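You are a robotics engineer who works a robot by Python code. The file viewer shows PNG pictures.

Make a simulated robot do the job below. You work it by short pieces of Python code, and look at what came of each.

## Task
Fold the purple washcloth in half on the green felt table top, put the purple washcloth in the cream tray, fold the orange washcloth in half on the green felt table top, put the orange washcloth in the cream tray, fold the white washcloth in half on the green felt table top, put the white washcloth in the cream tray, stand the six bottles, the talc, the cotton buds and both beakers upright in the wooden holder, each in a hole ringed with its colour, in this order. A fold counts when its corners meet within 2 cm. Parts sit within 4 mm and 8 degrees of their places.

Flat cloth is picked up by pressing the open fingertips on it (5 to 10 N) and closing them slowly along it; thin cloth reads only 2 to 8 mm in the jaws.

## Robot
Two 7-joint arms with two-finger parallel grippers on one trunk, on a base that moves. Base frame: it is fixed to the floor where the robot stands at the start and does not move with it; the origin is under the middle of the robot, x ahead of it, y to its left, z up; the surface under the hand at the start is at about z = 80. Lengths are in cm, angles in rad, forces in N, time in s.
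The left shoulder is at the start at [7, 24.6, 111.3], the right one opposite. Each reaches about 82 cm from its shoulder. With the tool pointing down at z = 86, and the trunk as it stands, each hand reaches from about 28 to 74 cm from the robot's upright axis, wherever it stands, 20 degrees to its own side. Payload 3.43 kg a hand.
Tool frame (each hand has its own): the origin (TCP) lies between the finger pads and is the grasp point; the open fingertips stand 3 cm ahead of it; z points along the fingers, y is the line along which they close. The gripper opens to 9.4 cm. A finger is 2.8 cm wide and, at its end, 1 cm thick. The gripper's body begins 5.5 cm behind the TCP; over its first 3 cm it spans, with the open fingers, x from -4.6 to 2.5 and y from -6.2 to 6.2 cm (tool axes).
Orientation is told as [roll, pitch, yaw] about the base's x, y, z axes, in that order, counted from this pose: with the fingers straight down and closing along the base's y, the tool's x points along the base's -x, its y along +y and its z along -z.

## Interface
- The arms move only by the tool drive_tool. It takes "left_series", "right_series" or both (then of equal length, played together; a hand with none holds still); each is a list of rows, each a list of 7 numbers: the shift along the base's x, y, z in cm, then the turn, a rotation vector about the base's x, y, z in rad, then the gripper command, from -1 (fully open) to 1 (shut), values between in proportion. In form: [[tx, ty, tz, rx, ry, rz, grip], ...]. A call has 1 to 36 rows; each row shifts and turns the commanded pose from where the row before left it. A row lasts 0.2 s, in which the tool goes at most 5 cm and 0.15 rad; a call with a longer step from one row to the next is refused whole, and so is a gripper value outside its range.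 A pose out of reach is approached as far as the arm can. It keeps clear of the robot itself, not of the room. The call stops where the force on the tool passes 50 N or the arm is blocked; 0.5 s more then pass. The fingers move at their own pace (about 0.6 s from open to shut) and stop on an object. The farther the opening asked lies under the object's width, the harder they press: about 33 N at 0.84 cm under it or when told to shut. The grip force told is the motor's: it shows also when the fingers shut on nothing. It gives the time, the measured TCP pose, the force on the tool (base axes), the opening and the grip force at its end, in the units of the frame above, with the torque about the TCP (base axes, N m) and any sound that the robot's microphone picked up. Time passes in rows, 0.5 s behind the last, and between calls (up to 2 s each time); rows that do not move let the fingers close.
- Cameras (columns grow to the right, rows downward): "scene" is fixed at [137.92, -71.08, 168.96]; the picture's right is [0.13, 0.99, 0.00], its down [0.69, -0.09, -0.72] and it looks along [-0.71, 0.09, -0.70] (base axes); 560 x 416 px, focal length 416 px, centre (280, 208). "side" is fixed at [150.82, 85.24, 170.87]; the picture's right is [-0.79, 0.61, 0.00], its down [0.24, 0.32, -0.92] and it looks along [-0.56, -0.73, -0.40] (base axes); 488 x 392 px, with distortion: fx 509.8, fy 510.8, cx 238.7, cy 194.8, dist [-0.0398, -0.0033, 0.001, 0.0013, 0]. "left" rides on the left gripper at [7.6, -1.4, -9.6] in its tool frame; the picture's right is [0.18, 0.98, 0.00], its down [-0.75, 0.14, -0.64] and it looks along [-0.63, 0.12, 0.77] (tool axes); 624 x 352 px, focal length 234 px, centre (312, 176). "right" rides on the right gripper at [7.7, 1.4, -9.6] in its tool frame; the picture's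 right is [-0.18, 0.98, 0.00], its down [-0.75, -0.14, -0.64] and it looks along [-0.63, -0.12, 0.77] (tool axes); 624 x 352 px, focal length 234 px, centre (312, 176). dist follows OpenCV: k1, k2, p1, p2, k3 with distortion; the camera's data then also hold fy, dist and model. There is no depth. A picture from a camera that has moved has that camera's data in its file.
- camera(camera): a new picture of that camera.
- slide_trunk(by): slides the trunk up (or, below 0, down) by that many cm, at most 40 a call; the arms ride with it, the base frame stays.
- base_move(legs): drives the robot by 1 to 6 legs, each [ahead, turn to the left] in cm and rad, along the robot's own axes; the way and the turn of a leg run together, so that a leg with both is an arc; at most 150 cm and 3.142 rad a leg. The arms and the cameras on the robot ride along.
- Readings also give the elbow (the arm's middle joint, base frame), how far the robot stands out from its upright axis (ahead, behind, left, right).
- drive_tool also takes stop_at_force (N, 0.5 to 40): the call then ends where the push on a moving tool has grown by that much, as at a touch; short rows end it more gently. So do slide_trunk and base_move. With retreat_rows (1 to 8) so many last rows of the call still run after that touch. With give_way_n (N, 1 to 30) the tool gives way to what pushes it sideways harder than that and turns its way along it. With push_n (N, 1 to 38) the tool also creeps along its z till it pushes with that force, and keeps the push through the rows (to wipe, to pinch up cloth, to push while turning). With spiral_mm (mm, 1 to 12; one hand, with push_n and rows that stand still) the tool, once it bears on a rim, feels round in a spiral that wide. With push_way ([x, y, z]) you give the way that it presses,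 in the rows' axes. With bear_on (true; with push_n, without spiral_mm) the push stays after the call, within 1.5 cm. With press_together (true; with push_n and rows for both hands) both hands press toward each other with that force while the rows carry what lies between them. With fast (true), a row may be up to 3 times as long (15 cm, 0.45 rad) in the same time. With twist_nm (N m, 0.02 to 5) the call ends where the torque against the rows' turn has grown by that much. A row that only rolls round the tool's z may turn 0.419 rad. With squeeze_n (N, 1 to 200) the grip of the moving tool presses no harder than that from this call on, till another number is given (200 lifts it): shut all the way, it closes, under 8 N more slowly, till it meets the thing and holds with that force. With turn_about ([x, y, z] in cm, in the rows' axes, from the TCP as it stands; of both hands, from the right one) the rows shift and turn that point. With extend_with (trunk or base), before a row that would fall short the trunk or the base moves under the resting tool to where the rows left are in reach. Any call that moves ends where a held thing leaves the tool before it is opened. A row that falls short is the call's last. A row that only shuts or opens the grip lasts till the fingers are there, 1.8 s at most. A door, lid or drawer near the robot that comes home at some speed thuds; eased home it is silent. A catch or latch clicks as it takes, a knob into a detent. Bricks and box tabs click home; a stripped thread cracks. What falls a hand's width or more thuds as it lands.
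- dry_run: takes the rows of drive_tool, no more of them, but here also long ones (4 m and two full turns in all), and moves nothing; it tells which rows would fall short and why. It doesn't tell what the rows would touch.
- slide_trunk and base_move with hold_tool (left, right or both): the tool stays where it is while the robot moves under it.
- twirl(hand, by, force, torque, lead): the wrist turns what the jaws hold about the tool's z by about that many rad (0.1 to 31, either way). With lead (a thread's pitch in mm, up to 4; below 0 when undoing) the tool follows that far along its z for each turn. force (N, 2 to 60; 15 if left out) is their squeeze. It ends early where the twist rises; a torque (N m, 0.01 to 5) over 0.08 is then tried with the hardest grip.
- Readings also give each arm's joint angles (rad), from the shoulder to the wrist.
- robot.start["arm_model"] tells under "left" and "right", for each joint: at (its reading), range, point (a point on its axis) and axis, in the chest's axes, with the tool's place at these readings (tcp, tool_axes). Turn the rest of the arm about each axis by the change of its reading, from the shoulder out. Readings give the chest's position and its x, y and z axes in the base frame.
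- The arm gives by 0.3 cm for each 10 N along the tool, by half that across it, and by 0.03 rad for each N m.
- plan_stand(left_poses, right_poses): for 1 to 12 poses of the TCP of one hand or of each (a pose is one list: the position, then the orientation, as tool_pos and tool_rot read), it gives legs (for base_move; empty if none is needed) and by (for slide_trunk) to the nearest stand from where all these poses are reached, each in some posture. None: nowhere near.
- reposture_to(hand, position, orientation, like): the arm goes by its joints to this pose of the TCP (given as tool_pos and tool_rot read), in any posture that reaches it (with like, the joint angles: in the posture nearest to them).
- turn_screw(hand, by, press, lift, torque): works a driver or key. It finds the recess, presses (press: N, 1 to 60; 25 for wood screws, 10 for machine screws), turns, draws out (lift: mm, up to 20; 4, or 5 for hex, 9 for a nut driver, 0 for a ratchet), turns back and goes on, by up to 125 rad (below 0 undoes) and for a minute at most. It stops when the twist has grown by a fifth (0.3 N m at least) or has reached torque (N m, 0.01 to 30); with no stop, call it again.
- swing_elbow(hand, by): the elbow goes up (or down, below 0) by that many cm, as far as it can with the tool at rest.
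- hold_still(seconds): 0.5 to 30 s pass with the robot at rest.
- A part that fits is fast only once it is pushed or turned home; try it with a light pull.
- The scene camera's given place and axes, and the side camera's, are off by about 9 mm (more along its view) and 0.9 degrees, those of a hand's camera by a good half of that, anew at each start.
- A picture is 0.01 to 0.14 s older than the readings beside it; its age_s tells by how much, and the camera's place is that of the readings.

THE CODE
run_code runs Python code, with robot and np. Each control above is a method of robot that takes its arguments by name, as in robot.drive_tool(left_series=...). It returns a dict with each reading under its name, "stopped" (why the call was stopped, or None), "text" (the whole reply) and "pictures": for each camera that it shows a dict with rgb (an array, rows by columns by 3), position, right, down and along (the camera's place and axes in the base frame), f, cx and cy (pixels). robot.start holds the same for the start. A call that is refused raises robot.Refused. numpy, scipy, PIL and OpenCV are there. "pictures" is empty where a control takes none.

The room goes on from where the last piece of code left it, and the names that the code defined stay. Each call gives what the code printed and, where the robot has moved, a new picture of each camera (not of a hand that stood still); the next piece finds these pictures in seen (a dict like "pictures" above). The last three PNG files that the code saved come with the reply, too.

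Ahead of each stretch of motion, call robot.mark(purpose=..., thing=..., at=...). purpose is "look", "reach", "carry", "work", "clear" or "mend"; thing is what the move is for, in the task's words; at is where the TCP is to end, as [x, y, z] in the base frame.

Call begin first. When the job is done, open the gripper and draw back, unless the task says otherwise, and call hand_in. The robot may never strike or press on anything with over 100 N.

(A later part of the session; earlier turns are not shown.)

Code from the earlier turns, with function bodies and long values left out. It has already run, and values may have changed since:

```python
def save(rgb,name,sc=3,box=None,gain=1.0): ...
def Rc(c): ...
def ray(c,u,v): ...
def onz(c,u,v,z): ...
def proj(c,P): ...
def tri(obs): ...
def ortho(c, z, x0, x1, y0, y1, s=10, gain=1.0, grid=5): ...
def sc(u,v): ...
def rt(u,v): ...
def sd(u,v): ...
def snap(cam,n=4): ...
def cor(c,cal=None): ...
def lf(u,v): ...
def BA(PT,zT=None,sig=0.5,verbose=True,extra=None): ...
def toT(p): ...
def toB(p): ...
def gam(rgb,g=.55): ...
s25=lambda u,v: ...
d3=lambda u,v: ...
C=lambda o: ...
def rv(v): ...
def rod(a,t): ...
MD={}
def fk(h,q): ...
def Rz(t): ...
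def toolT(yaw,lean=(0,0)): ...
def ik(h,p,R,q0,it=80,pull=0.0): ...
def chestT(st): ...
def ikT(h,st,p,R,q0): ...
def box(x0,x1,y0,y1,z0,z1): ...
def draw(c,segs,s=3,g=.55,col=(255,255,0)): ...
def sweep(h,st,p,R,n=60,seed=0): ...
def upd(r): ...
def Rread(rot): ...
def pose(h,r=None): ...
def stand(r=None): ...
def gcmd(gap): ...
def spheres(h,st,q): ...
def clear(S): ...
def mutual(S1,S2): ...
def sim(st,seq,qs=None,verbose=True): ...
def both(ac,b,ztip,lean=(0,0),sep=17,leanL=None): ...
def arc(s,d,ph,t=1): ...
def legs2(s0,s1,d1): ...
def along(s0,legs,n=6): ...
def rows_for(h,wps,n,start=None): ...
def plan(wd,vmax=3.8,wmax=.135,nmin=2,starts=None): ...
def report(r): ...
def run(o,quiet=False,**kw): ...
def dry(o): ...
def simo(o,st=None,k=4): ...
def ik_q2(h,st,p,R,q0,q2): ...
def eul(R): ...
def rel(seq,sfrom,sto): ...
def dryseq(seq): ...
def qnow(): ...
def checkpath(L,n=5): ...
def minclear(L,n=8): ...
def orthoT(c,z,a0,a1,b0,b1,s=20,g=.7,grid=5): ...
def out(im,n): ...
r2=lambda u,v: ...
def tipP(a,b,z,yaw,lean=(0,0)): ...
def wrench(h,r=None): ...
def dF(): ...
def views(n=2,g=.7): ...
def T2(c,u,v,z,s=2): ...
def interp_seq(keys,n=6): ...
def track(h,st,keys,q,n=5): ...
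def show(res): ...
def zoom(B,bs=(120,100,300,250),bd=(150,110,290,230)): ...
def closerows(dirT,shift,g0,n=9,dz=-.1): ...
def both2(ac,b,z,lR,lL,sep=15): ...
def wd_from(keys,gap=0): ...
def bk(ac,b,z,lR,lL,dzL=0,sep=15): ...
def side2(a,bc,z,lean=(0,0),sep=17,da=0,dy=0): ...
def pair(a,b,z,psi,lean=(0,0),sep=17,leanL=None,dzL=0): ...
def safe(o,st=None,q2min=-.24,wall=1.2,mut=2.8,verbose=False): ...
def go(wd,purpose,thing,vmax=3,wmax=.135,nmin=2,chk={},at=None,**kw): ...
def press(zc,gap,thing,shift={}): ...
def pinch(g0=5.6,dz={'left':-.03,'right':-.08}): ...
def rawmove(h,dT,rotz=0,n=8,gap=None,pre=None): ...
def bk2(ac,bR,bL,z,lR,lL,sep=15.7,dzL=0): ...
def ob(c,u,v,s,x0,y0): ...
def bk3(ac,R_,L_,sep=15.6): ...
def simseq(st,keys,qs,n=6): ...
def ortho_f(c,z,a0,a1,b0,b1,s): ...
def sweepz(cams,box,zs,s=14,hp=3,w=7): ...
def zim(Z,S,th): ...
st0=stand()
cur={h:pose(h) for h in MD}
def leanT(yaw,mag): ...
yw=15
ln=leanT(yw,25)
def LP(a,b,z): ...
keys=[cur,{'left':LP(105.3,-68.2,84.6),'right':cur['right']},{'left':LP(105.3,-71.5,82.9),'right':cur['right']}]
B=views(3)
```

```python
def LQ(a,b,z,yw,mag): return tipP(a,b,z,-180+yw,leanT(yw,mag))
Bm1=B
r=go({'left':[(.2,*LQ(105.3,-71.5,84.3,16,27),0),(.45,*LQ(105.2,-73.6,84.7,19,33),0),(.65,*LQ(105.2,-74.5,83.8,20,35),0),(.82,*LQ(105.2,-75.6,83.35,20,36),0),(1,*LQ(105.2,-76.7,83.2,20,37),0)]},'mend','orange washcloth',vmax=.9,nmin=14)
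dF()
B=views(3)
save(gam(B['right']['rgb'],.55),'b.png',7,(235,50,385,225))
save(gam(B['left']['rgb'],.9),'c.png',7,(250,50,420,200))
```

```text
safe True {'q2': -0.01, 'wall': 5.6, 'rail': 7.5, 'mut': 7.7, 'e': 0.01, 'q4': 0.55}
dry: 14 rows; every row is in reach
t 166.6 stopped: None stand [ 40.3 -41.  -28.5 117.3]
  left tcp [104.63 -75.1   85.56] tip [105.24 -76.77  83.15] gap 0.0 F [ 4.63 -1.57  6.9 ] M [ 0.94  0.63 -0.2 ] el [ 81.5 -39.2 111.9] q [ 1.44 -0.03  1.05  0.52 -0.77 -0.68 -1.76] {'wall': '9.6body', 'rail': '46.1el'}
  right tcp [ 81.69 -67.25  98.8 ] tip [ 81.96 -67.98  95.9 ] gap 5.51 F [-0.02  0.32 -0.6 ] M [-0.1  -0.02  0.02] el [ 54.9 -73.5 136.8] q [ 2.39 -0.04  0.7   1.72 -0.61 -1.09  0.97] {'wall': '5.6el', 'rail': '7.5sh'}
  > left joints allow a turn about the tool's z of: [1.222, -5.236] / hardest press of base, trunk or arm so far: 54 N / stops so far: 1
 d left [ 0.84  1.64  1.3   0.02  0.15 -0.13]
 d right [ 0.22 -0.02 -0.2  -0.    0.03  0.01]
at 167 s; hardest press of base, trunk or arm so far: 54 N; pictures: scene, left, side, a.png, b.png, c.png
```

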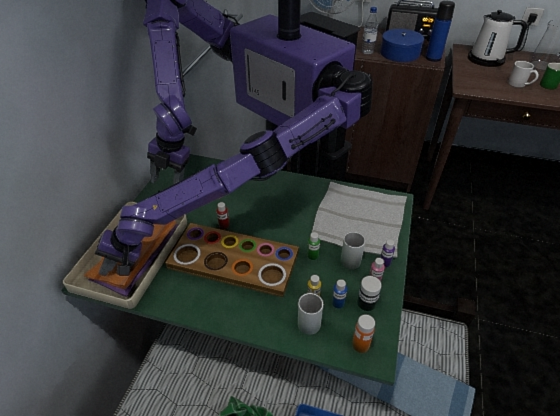

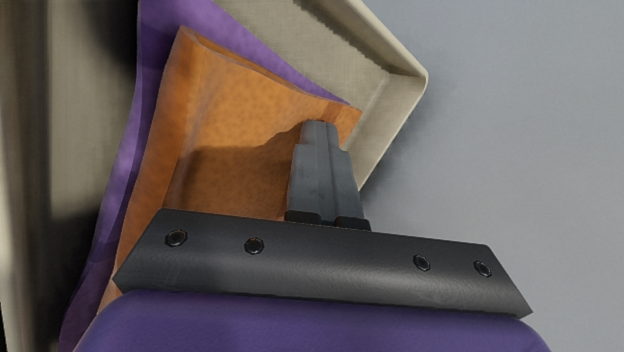

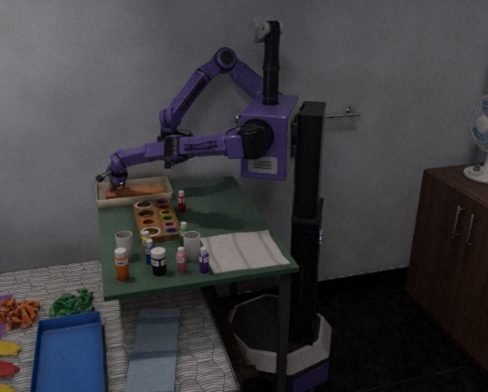

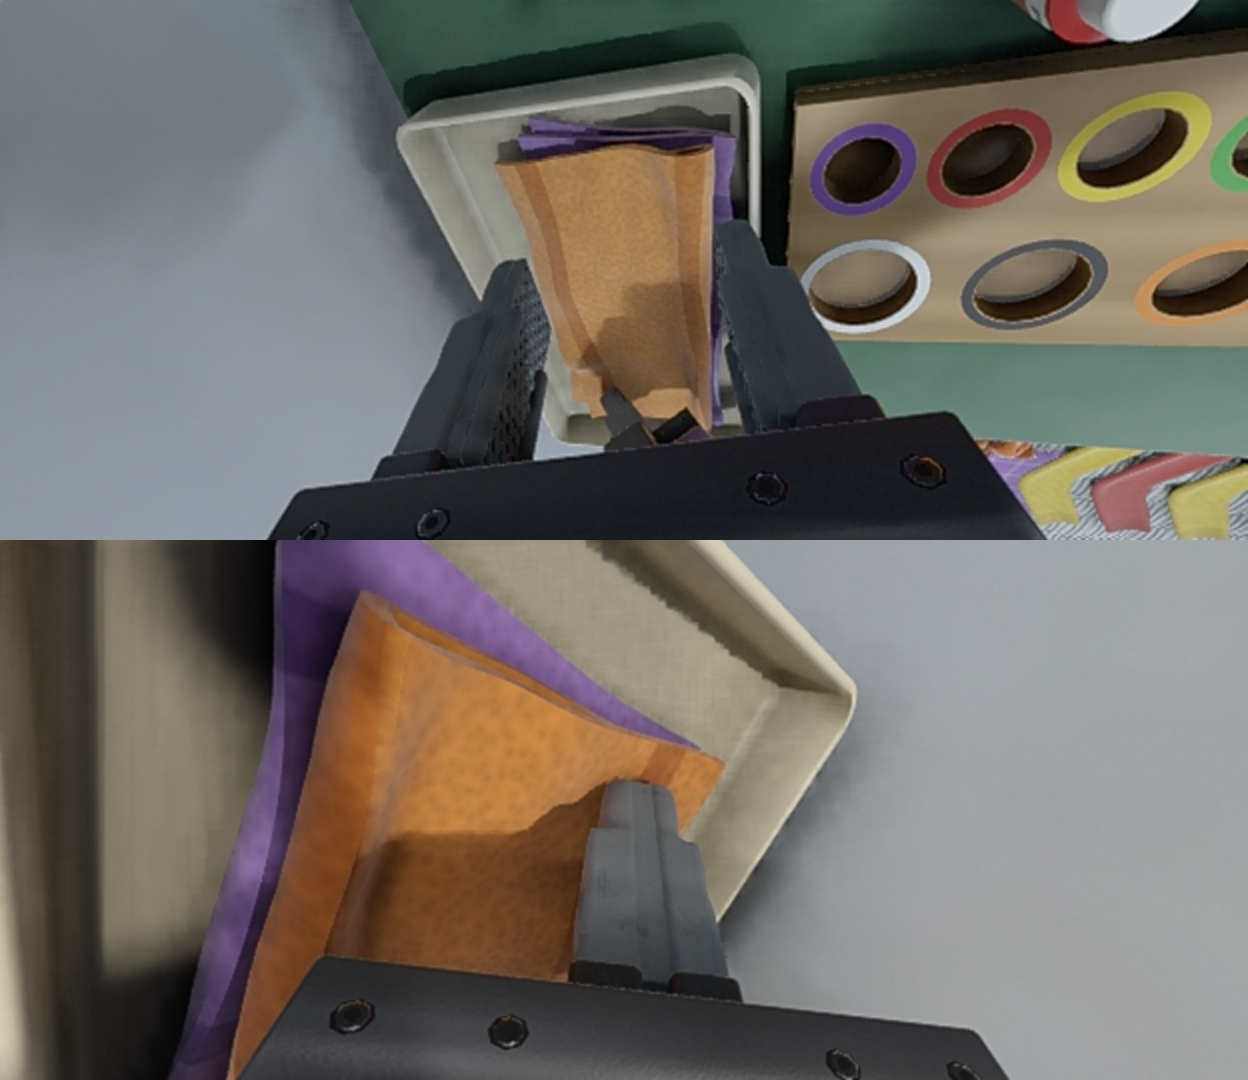

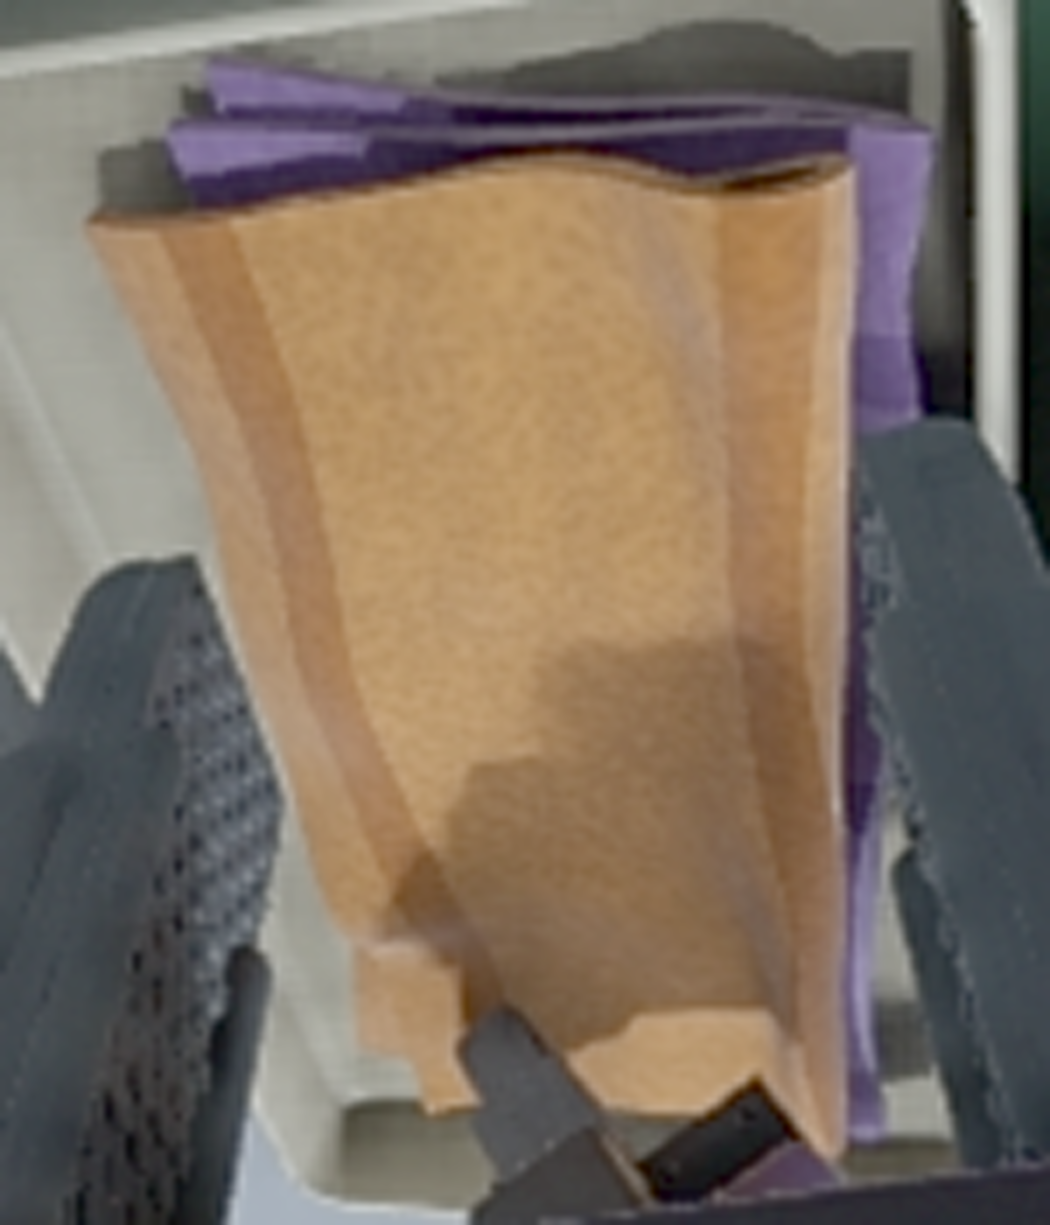

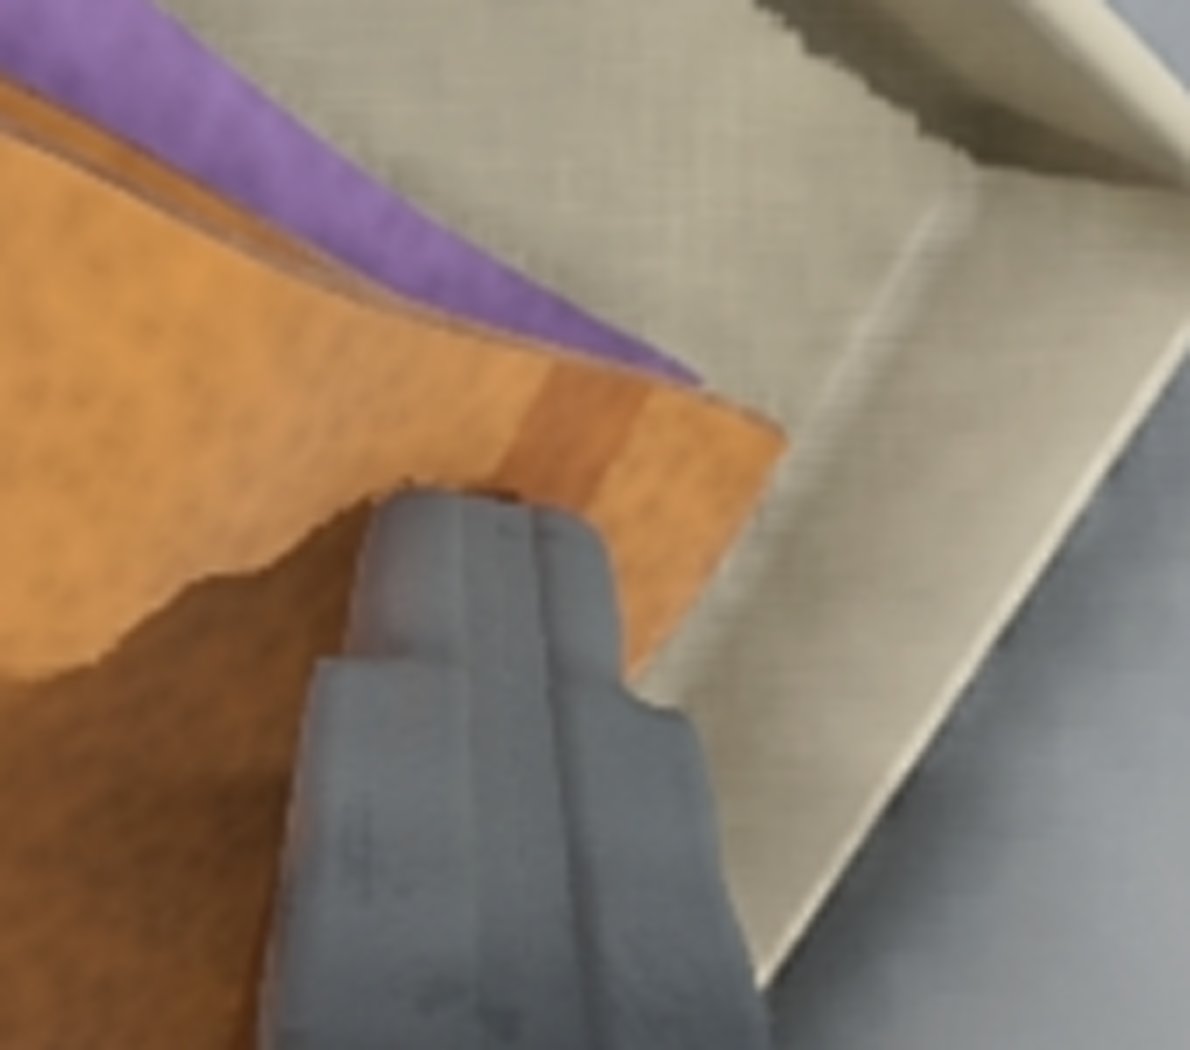

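```python
Bm2=B
r=go({'left':[(.3,*LQ(105.2,-77.0,83.0,20.5,37.5),0),(1,*LQ(105.2,-78.6,82.98,23,40),0)]},'mend','orange washcloth',vmax=.35,nmin=9)
dF()
B=views(3)
save(gam(B['right']['rgb'],.55),'b.png',7,(235,50,385,225))
save(gam(B['left']['rgb'],.9),'c.png',7,(250,50,420,200))
```

```text
safe True {'q2': -0.08, 'wall': 5.6, 'rail': 7.5, 'mut': 6.0, 'e': 0.01, 'q4': 0.45}
dry: 10 rows; every row is in reach
t 169.0 stopped: None stand [ 40.3 -41.  -28.5 117.3]
  left tcp [104.45 -76.81  85.28] tip [105.2  -78.59  82.99] gap 0.0 F [ 3.95 -2.28  6.9 ] M [ 1.03  0.57 -0.14] el [ 80.5 -40.4 111. ] q [ 1.4  -0.08  1.03  0.46 -0.79 -0.59 -1.74] {'wall': '8.3body', 'rail': '44.5el'}
  right tcp [ 81.68 -67.26  98.8 ] tip [ 81.96 -67.98  95.9 ] gap 5.51 F [-0.21  0.24 -0.3 ] M [-0.1  -0.05  0.02] el [ 54.9 -73.5 136.8] q [ 2.39 -0.04  0.7   1.72 -0.61 -1.09  0.97] {'wall': '5.6el', 'rail': '7.5sh'}
  > left joints allow a turn about the tool's z of: [1.396, -5.061] / hardest press of base, trunk or arm so far: 54 N / stops so far: 1
 d left [ 0.16  0.93  1.3   0.11  0.09 -0.07]
 d right [ 0.04 -0.09  0.1   0.    0.    0.01]
at 169 s; hardest press of base, trunk or arm so far: 54 N; pictures: scene, left, side, a.png, b.png, c.png
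```

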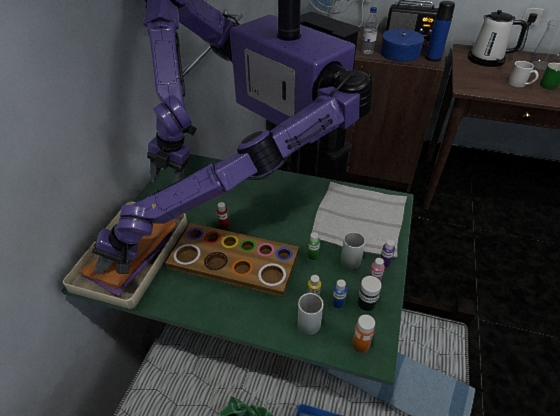

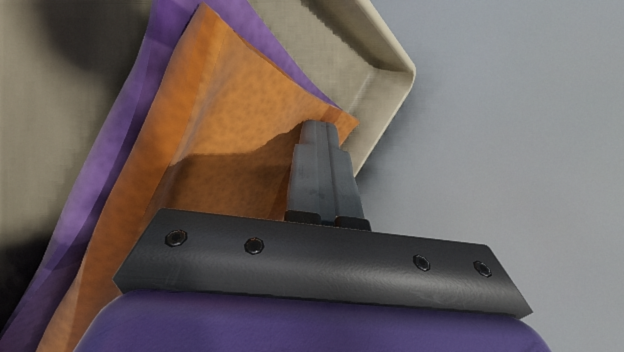

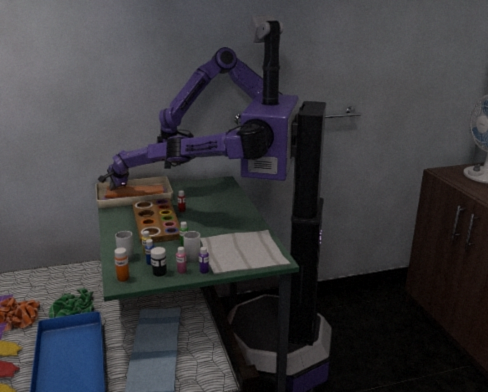

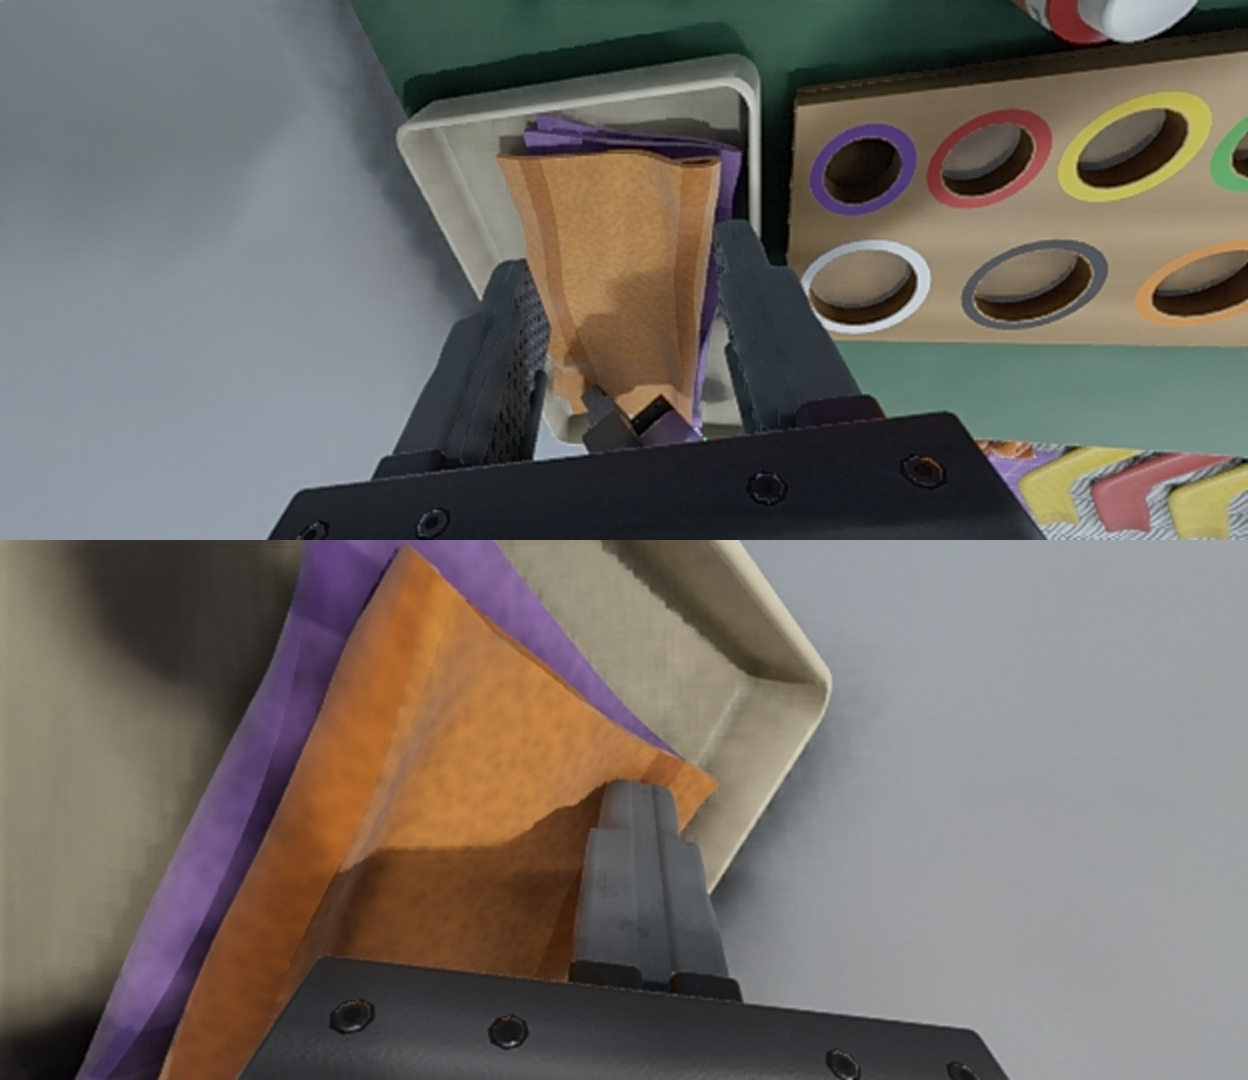

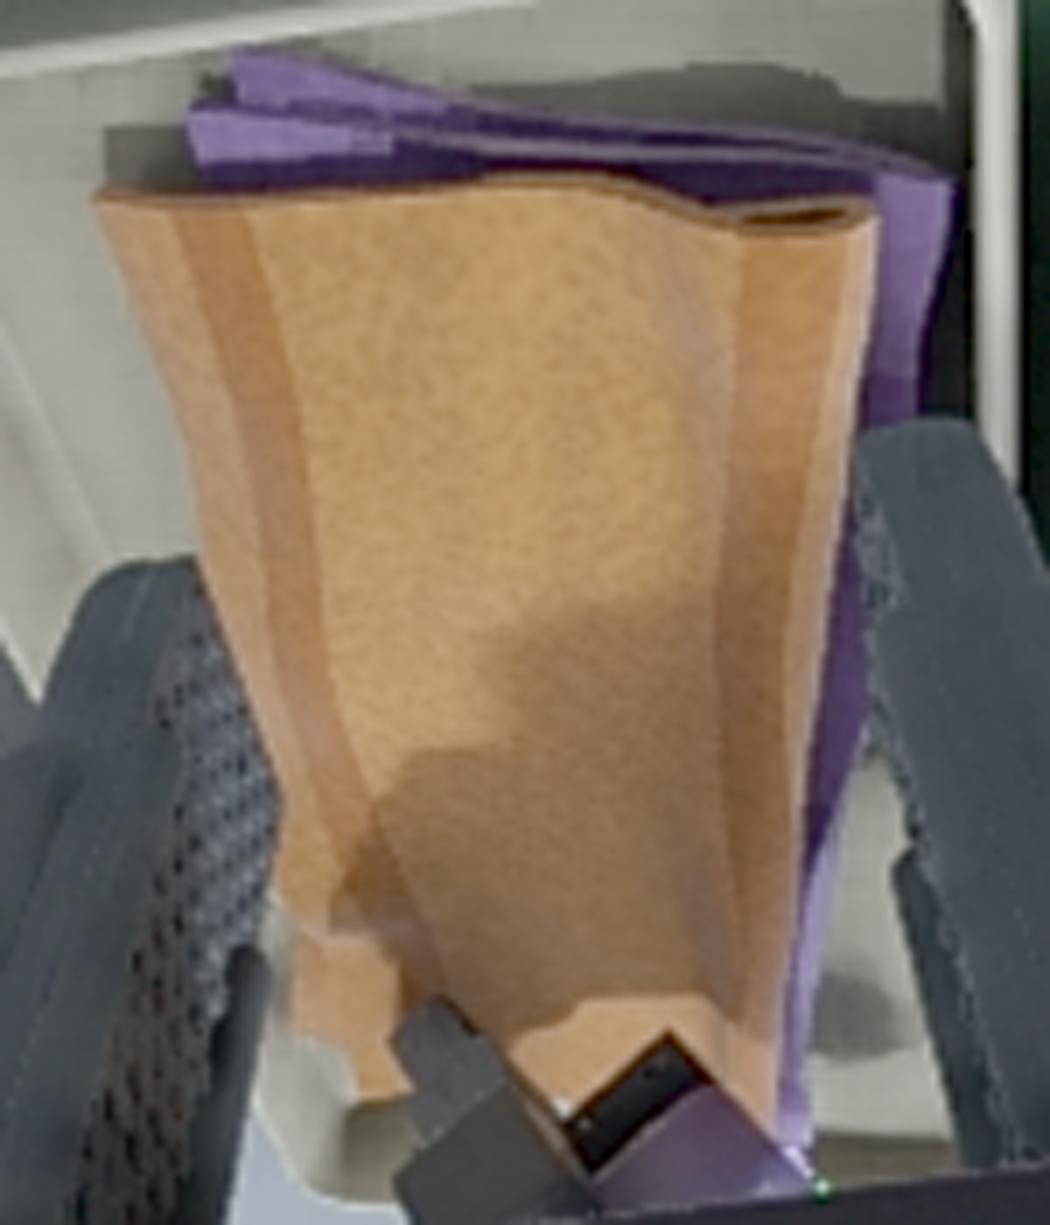

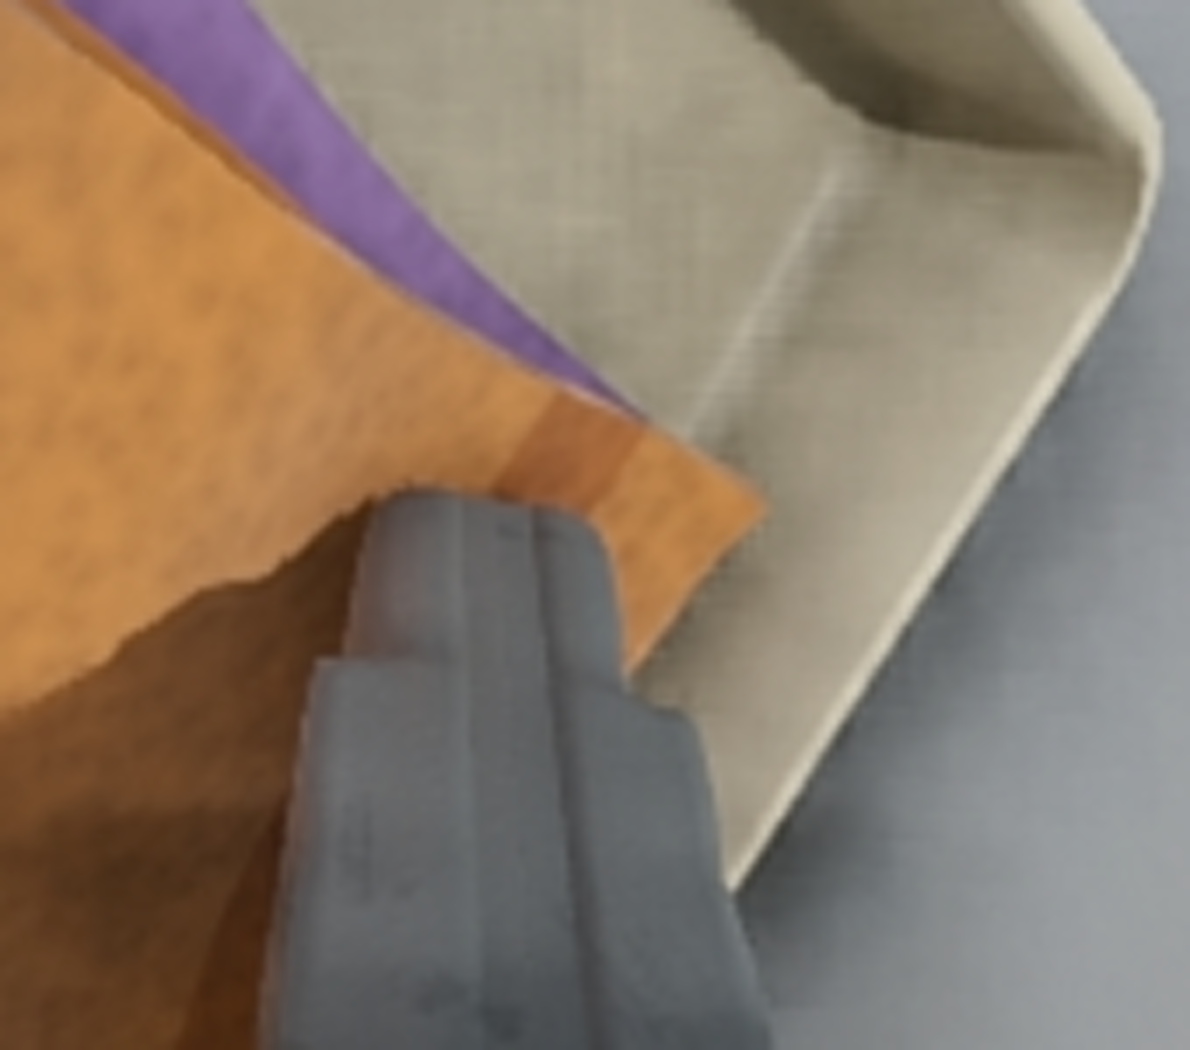

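```python
Bm3=B
UPL=tipP(97,-66,96,-180,(-6.5,16))
r=go({'left':[(.18,*LQ(104.8,-77.9,85,22,38),0),(.55,*LQ(102,-72,91,12,28),2),(1,*UPL,5.6)]},'clear','orange washcloth',vmax=3,nmin=8)
B=views(4)
save(gam(B['right']['rgb'],.55),'b.png',7,(235,50,385,225))
save(gam(B['scene']['rgb']),'c.png',8,(55,195,200,315))
```

```text
safe True {'q2': -0.08, 'wall': 5.6, 'rail': 7.5, 'mut': 3.7, 'e': 0.01, 'q4': 0.45}
dry: 11 rows; every row is in reach
t 171.6 stopped: None stand [ 40.3 -41.  -28.5 117.2]
  left tcp [ 96.69 -65.13  98.85] tip [ 97.05 -65.97  95.99] gap 5.42 F [ 4.59 -2.77  5.7 ] M [ 0.8   0.64 -0.08] el [ 84.6 -29.3 127.2] q [ 2.    0.32  0.95  1.39 -0.83 -1.07 -1.48] {'wall': '16.7body', 'rail': '46.1wr'}
  right tcp [ 81.7  -67.28  98.85] tip [ 81.97 -68.01  95.95] gap 5.51 F [-0.15  0.37 -0.2 ] M [-0.1  -0.04  0.01] el [ 54.9 -73.8 136.6] q [ 2.38 -0.03  0.71  1.71 -0.62 -1.1   0.98] {'wall': '5.3el', 'rail': '7.4sh'}
  > left joints allow a turn about the tool's z of: [1.745, -4.712] / hardest press of base, trunk or arm so far: 54 N / stops so far: 1
at 172 s; hardest press of base, trunk or arm so far: 54 N; pictures: scene, left, side, a.png, b.png, c.png
```

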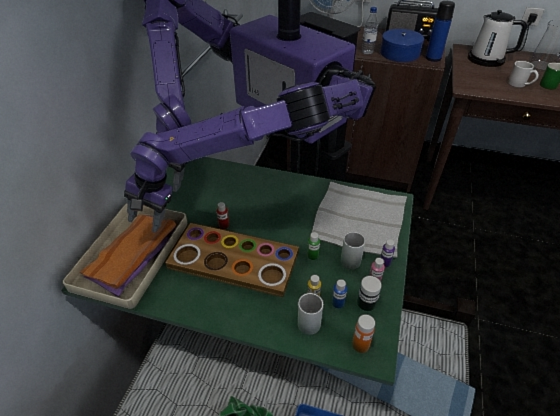

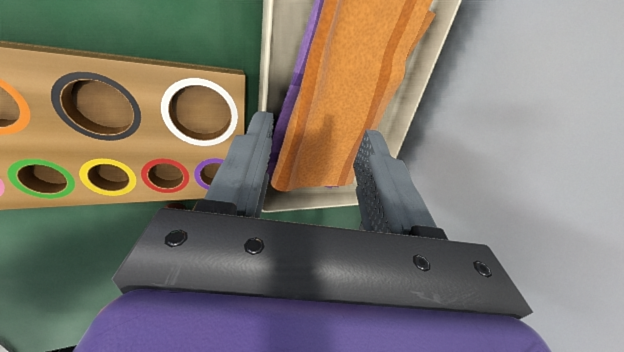

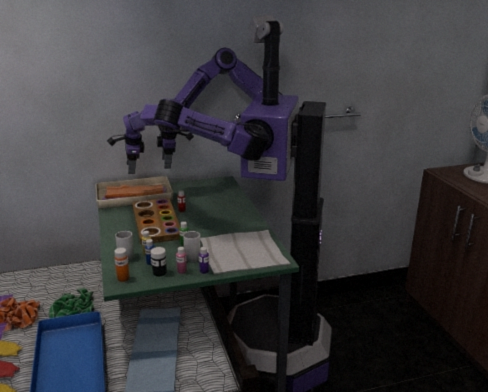

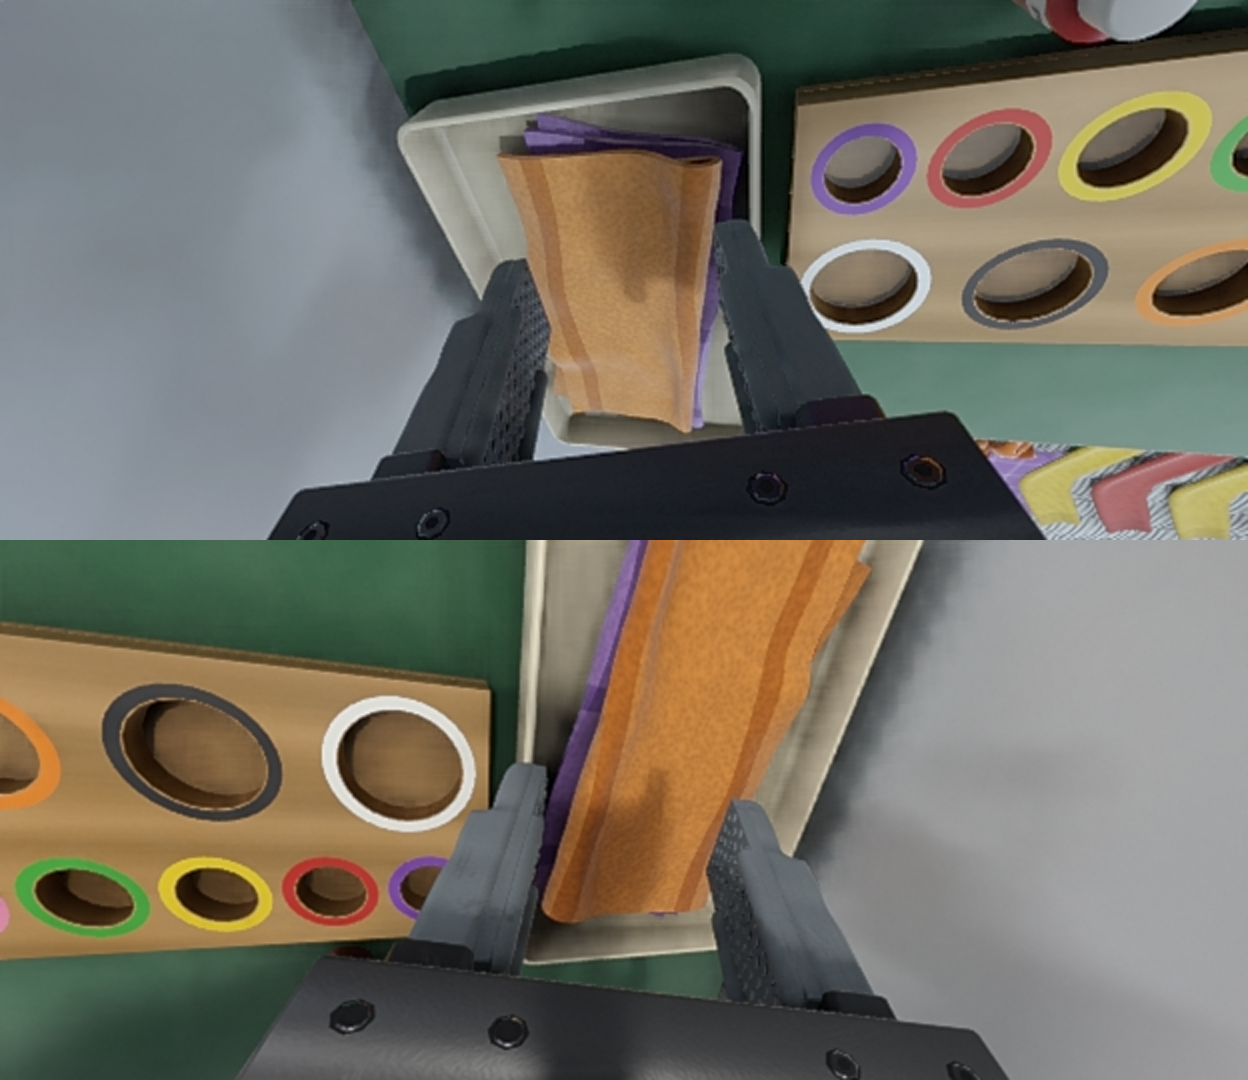

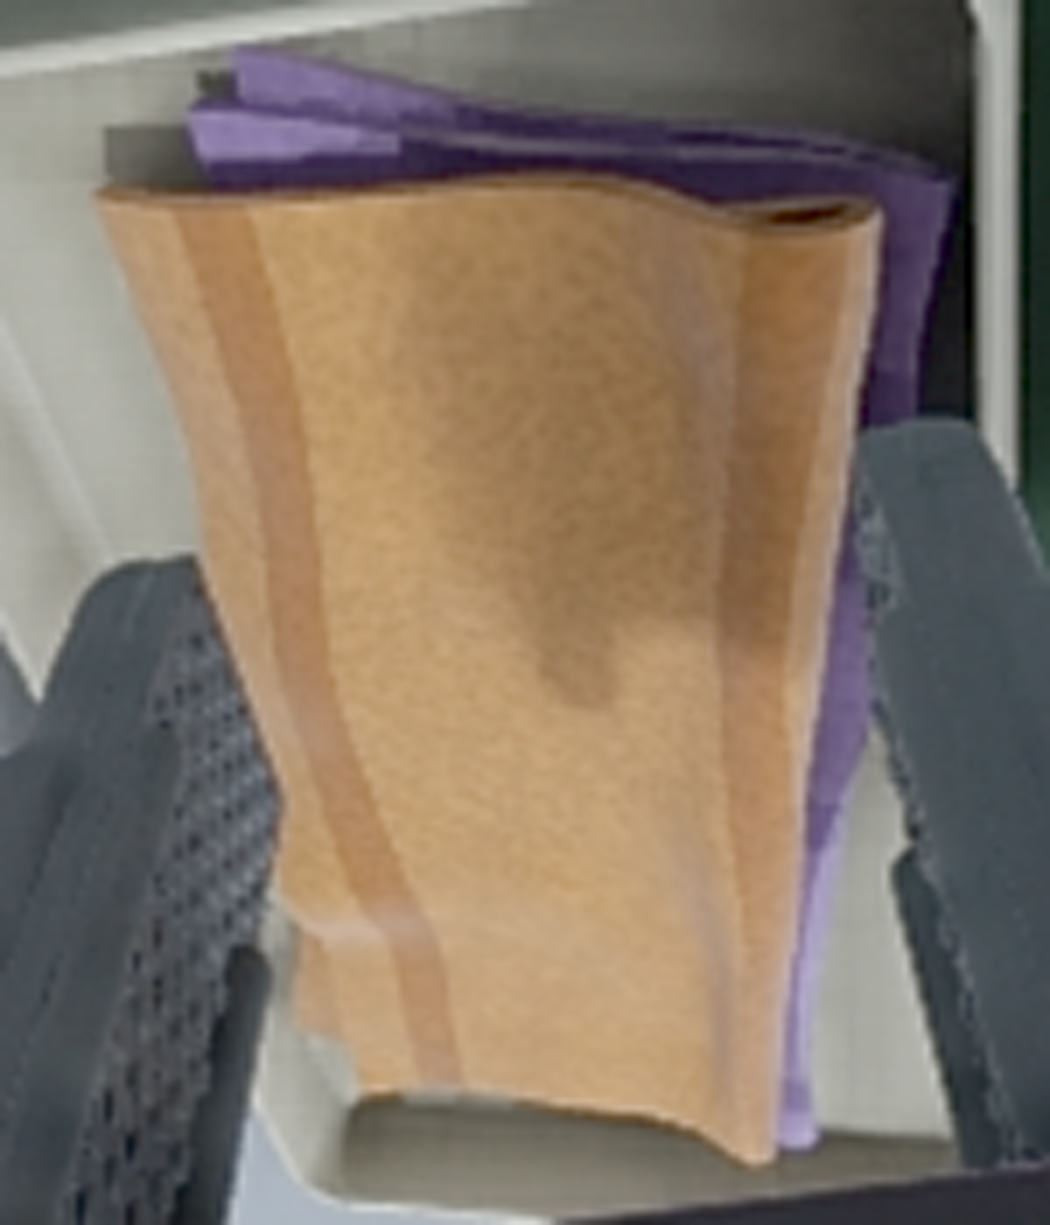

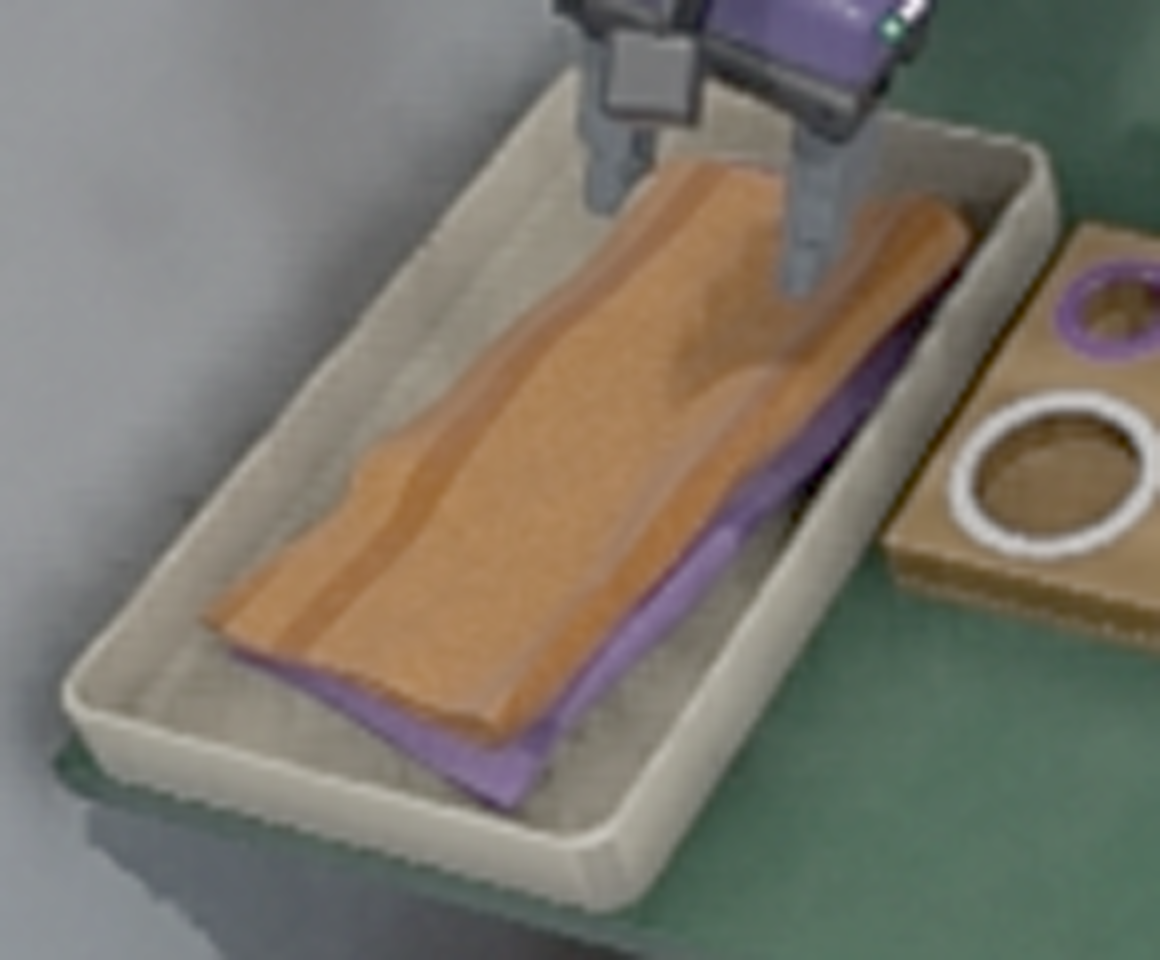

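```python
Bm4=B
Pb,e=tri([ob(B['right'],297,1033,7,235,50),ob(B['left'],871,26,2,0,0),ob(B['scene'],203,622,8,55,195)]); print('bottom',toT(Pb),e)
print('top',[T2(B['right'],358+235*7,1095+350,z,7).round(2) for z in (82.4,82.7,83)])
Pa,e=tri([ob(B['right'],762,1163,7,235,50),ob(B['scene'],500,712,8,55,195)]); print('apex',toT(Pa),e)
out(np.hstack([orthoT(B['right'],82.5,80,112,-86,-64,s=28,g=.55),orthoT(B['scene'],82.5,80,112,-86,-64,s=28)]),'a.png')
st0=stand(); cur={h:pose(h) for h in MD}
for d,ph in [(0,25),(0,35),(-3,30),(-5,35)]:
    s=along(st0,[[d,np.radians(ph)]],1)[-1]; U=rel([cur],st0,s)[0]; print('stand',np.round(s,1),{h:U[h][0].round(1) for h in U})
    ks=[U]+[{'left':U['left'],'right':p} for p in [tipP(98,-66,90,-8),tipP(104,-70.3,83.5,-8),tipP(104,-76.5,82.3,-8),tipP(95,-72,88,-8),tipP(86,-70,83,-8)]]
    q,w=simseq(s,ks[:4],qnow()); print(w,q['right']); q,w=simseq(s,ks[3:],q); print(w,q['right'])
```

```text
bottom [106.47 -83.45  81.81] [array([0.7, 0. ]), array([-0.8,  1.3]), array([-0.7, -0. ])]
top [array([108.4 , -82.15,  82.4 ]), array([107.97, -81.92,  82.7 ]), array([107.55, -81.7 ,  83.  ])]
apex [108.02 -70.45  83.9 ] [array([ 0.1, -0.1]), array([-0.1, -0. ])]
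stand [ 40.3 -41.   -3.5 117.2] {'left': array([101.6, -39. ,  98.8]), 'right': array([ 88.9, -47.3,  98.8])}
{'q2L': 0.32, 'q2R': 0.04, 'q4': 0.71, 'mut': 4.4, 'wall': 3.1, 'e': 0.0} [ 1.67  0.34  0.59  0.71 -0.35 -1.29  0.54]
{'q2L': 0.32, 'q2R': 0.38, 'q4': 0.9, 'mut': 24.0, 'wall': -1.2, 'e': 0.01} [ 2.23  0.48  0.28  1.86 -0.79 -0.74  0.93]
stand [ 40.3 -41.    6.5 117.2] {'left': array([100.3, -28.4,  98.8]), 'right': array([ 89.3, -38.8,  98.8])}
{'q2L': 0.32, 'q2R': 0.07, 'q4': 1.07, 'mut': 6.2, 'wall': 1.0, 'e': 0.01} [ 1.88  0.63  0.43  1.07 -0.45 -1.12  0.57]
{'q2L': 0.32, 'q2R': 0.66, 'q4': 1.2, 'mut': 34.1, 'wall': -1.9, 'e': 0.0} [ 2.41  0.66  0.04  2.02 -0.92 -0.67  1.  ]
stand [ 37.4 -40.3   1.5 117.2] {'left': array([ 98.3, -33. ,  98.8]), 'right': array([ 86.4, -42.4,  98.8])}
{'q2L': 0.32, 'q2R': 0.06, 'q4': 0.58, 'mut': 5.1, 'wall': 3.1, 'e': 0.01} [ 1.62  0.4   0.59  0.58 -0.29 -1.35  0.5 ]
{'q2L': 0.32, 'q2R': 0.46, 'q4': 0.81, 'mut': 29.1, 'wall': -0.6, 'e': 0.0} [ 2.25  0.58  0.22  1.82 -0.78 -0.77  0.9 ]
stand [ 35.4 -40.1   6.5 117.2] {'left': array([ 95.5, -27.5,  98.8]), 'right': array([ 84.4, -37.8,  98.8])}
{'q2L': 0.32, 'q2R': 0.08, 'q4': 0.57, 'mut': 5.9, 'wall': 3.1, 'e': 0.01} [ 1.62  0.5   0.56  0.57 -0.27 -1.35  0.47]
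{'q2L': 0.32, 'q2R': 0.55, 'q4': 0.8, 'mut': 34.0, 'wall': -0.4, 'e': 0.0} [ 2.3   0.68  0.14  1.82 -0.8  -0.78  0.89]
at 172 s; hardest press of base, trunk or arm so far: 54 N; pictures: a.png
```

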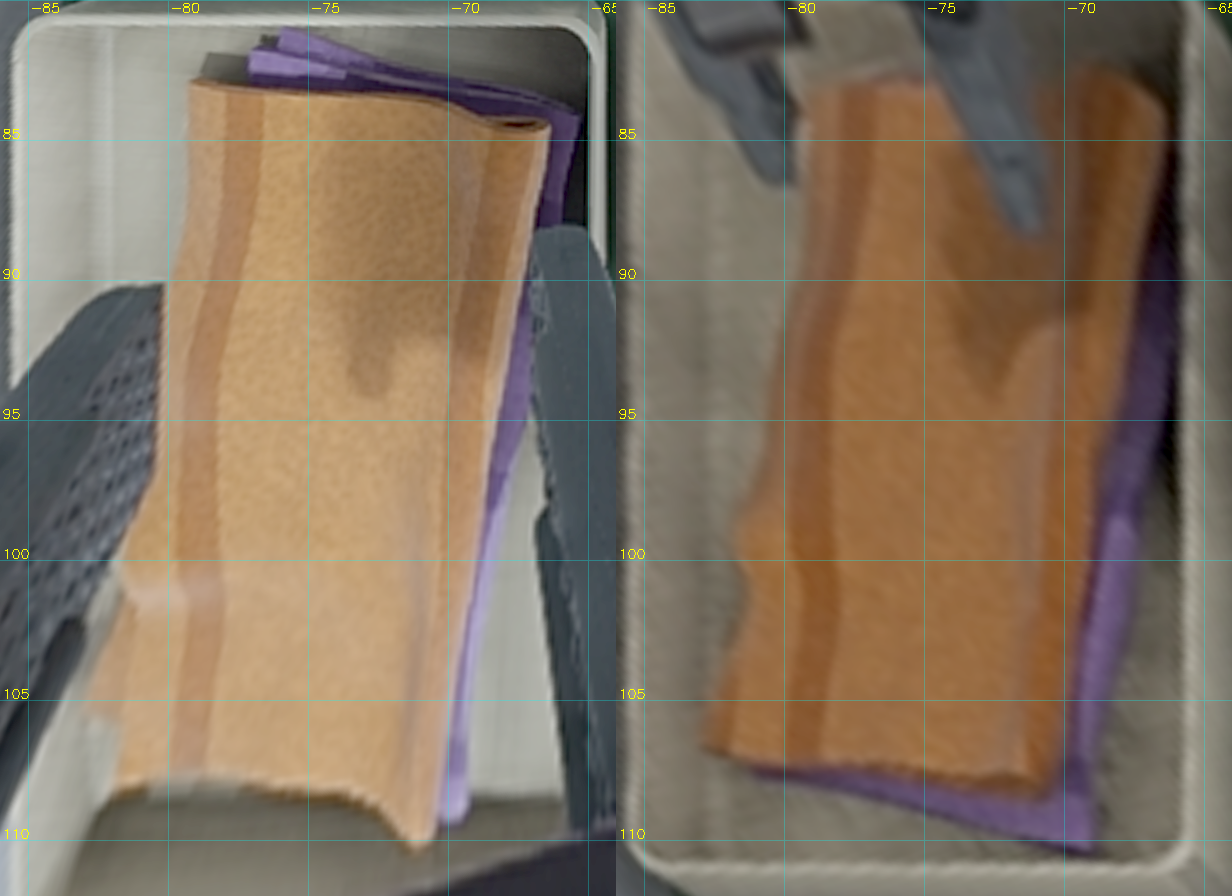

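```python
def RP(a,b,z,lean=(-4,12),yaw=-5): return tipP(a,b,z,yaw,lean)
r=go({'right':[(.35,*RP(85,-68.6,88,(-4.5,13),-3),.5),(.55,*RP(86.3,-68.9,84.7),0),(.7,*RP(86.3,-68.8,83.75),0),(.85,*RP(86.35,-68.0,83.55),0),(1,*RP(86.4,-67.1,83.45),0)]},'mend','orange washcloth',vmax=2.2,nmin=20,chk=dict(mut=1.5))
dF()
B=views(3)
save(gam(B['right']['rgb'],.55),'b.png',6,(140,0,370,170))
save(gam(B['left']['rgb']),'c.png',6,(255,0,455,200))
```

```text
safe False {'q2': -0.2, 'wall': 5.3, 'rail': 7.4, 'mut': 0.4, 'e': 0.01, 'q4': 1.39}
0 r e0.0 q2 -0.03 q4 1.71 q7 0.98 el[ 55 -74 137] w5el r7sh 3.5 wr wr
0 r e0.0 q2 -0.05 q4 1.69 q7 0.98 el[ 56 -74 136] w5el r7sh 3.0 wr wr
0 r e0.0 q2 -0.08 q4 1.63 q7 0.98 el[ 57 -74 134] w6el r7sh 2.5 wr wr
0 r e0.0 q2 -0.11 q4 1.57 q7 0.98 el[ 59 -73 132] w6el r7sh 2.6 wr wr
0 r e0.0 q2 -0.13 q4 1.50 q7 0.98 el[ 60 -73 130] w6el r7sh 2.2 blk wr
0 r e0.0 q2 -0.15 q4 1.43 q7 0.98 el[ 61 -73 128] w6el r7sh 0.9 blk wr
0 r e0.0 q2 -0.16 q4 1.41 q7 0.98 el[ 61 -73 128] w6el r7sh 0.6 blk wr
0 r e0.0 q2 -0.17 q4 1.40 q7 0.98 el[ 61 -73 127] w6el r8sh 0.5 blk wr
0 r e0.0 q2 -0.18 q4 1.40 q7 0.99 el[ 61 -73 127] w6el r8sh 0.4 blk wr
0 r e0.0 q2 -0.20 q4 1.39 q7 1.00 el[ 61 -72 127] w7el r8sh 0.4 blk wr
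0 r e0.0 q2 -0.20 q4 1.39 q7 1.01 el[ 61 -72 127] w7el r8sh 0.4 blk wr
 d left [ 0.8   0.43  0.1  -0.13  0.15 -0.01]
 d right [ 0.09  0.04  0.2  -0.    0.01  0.  ]
at 172 s; hardest press of base, trunk or arm so far: 54 N; pictures: a.png, b.png, c.png
```

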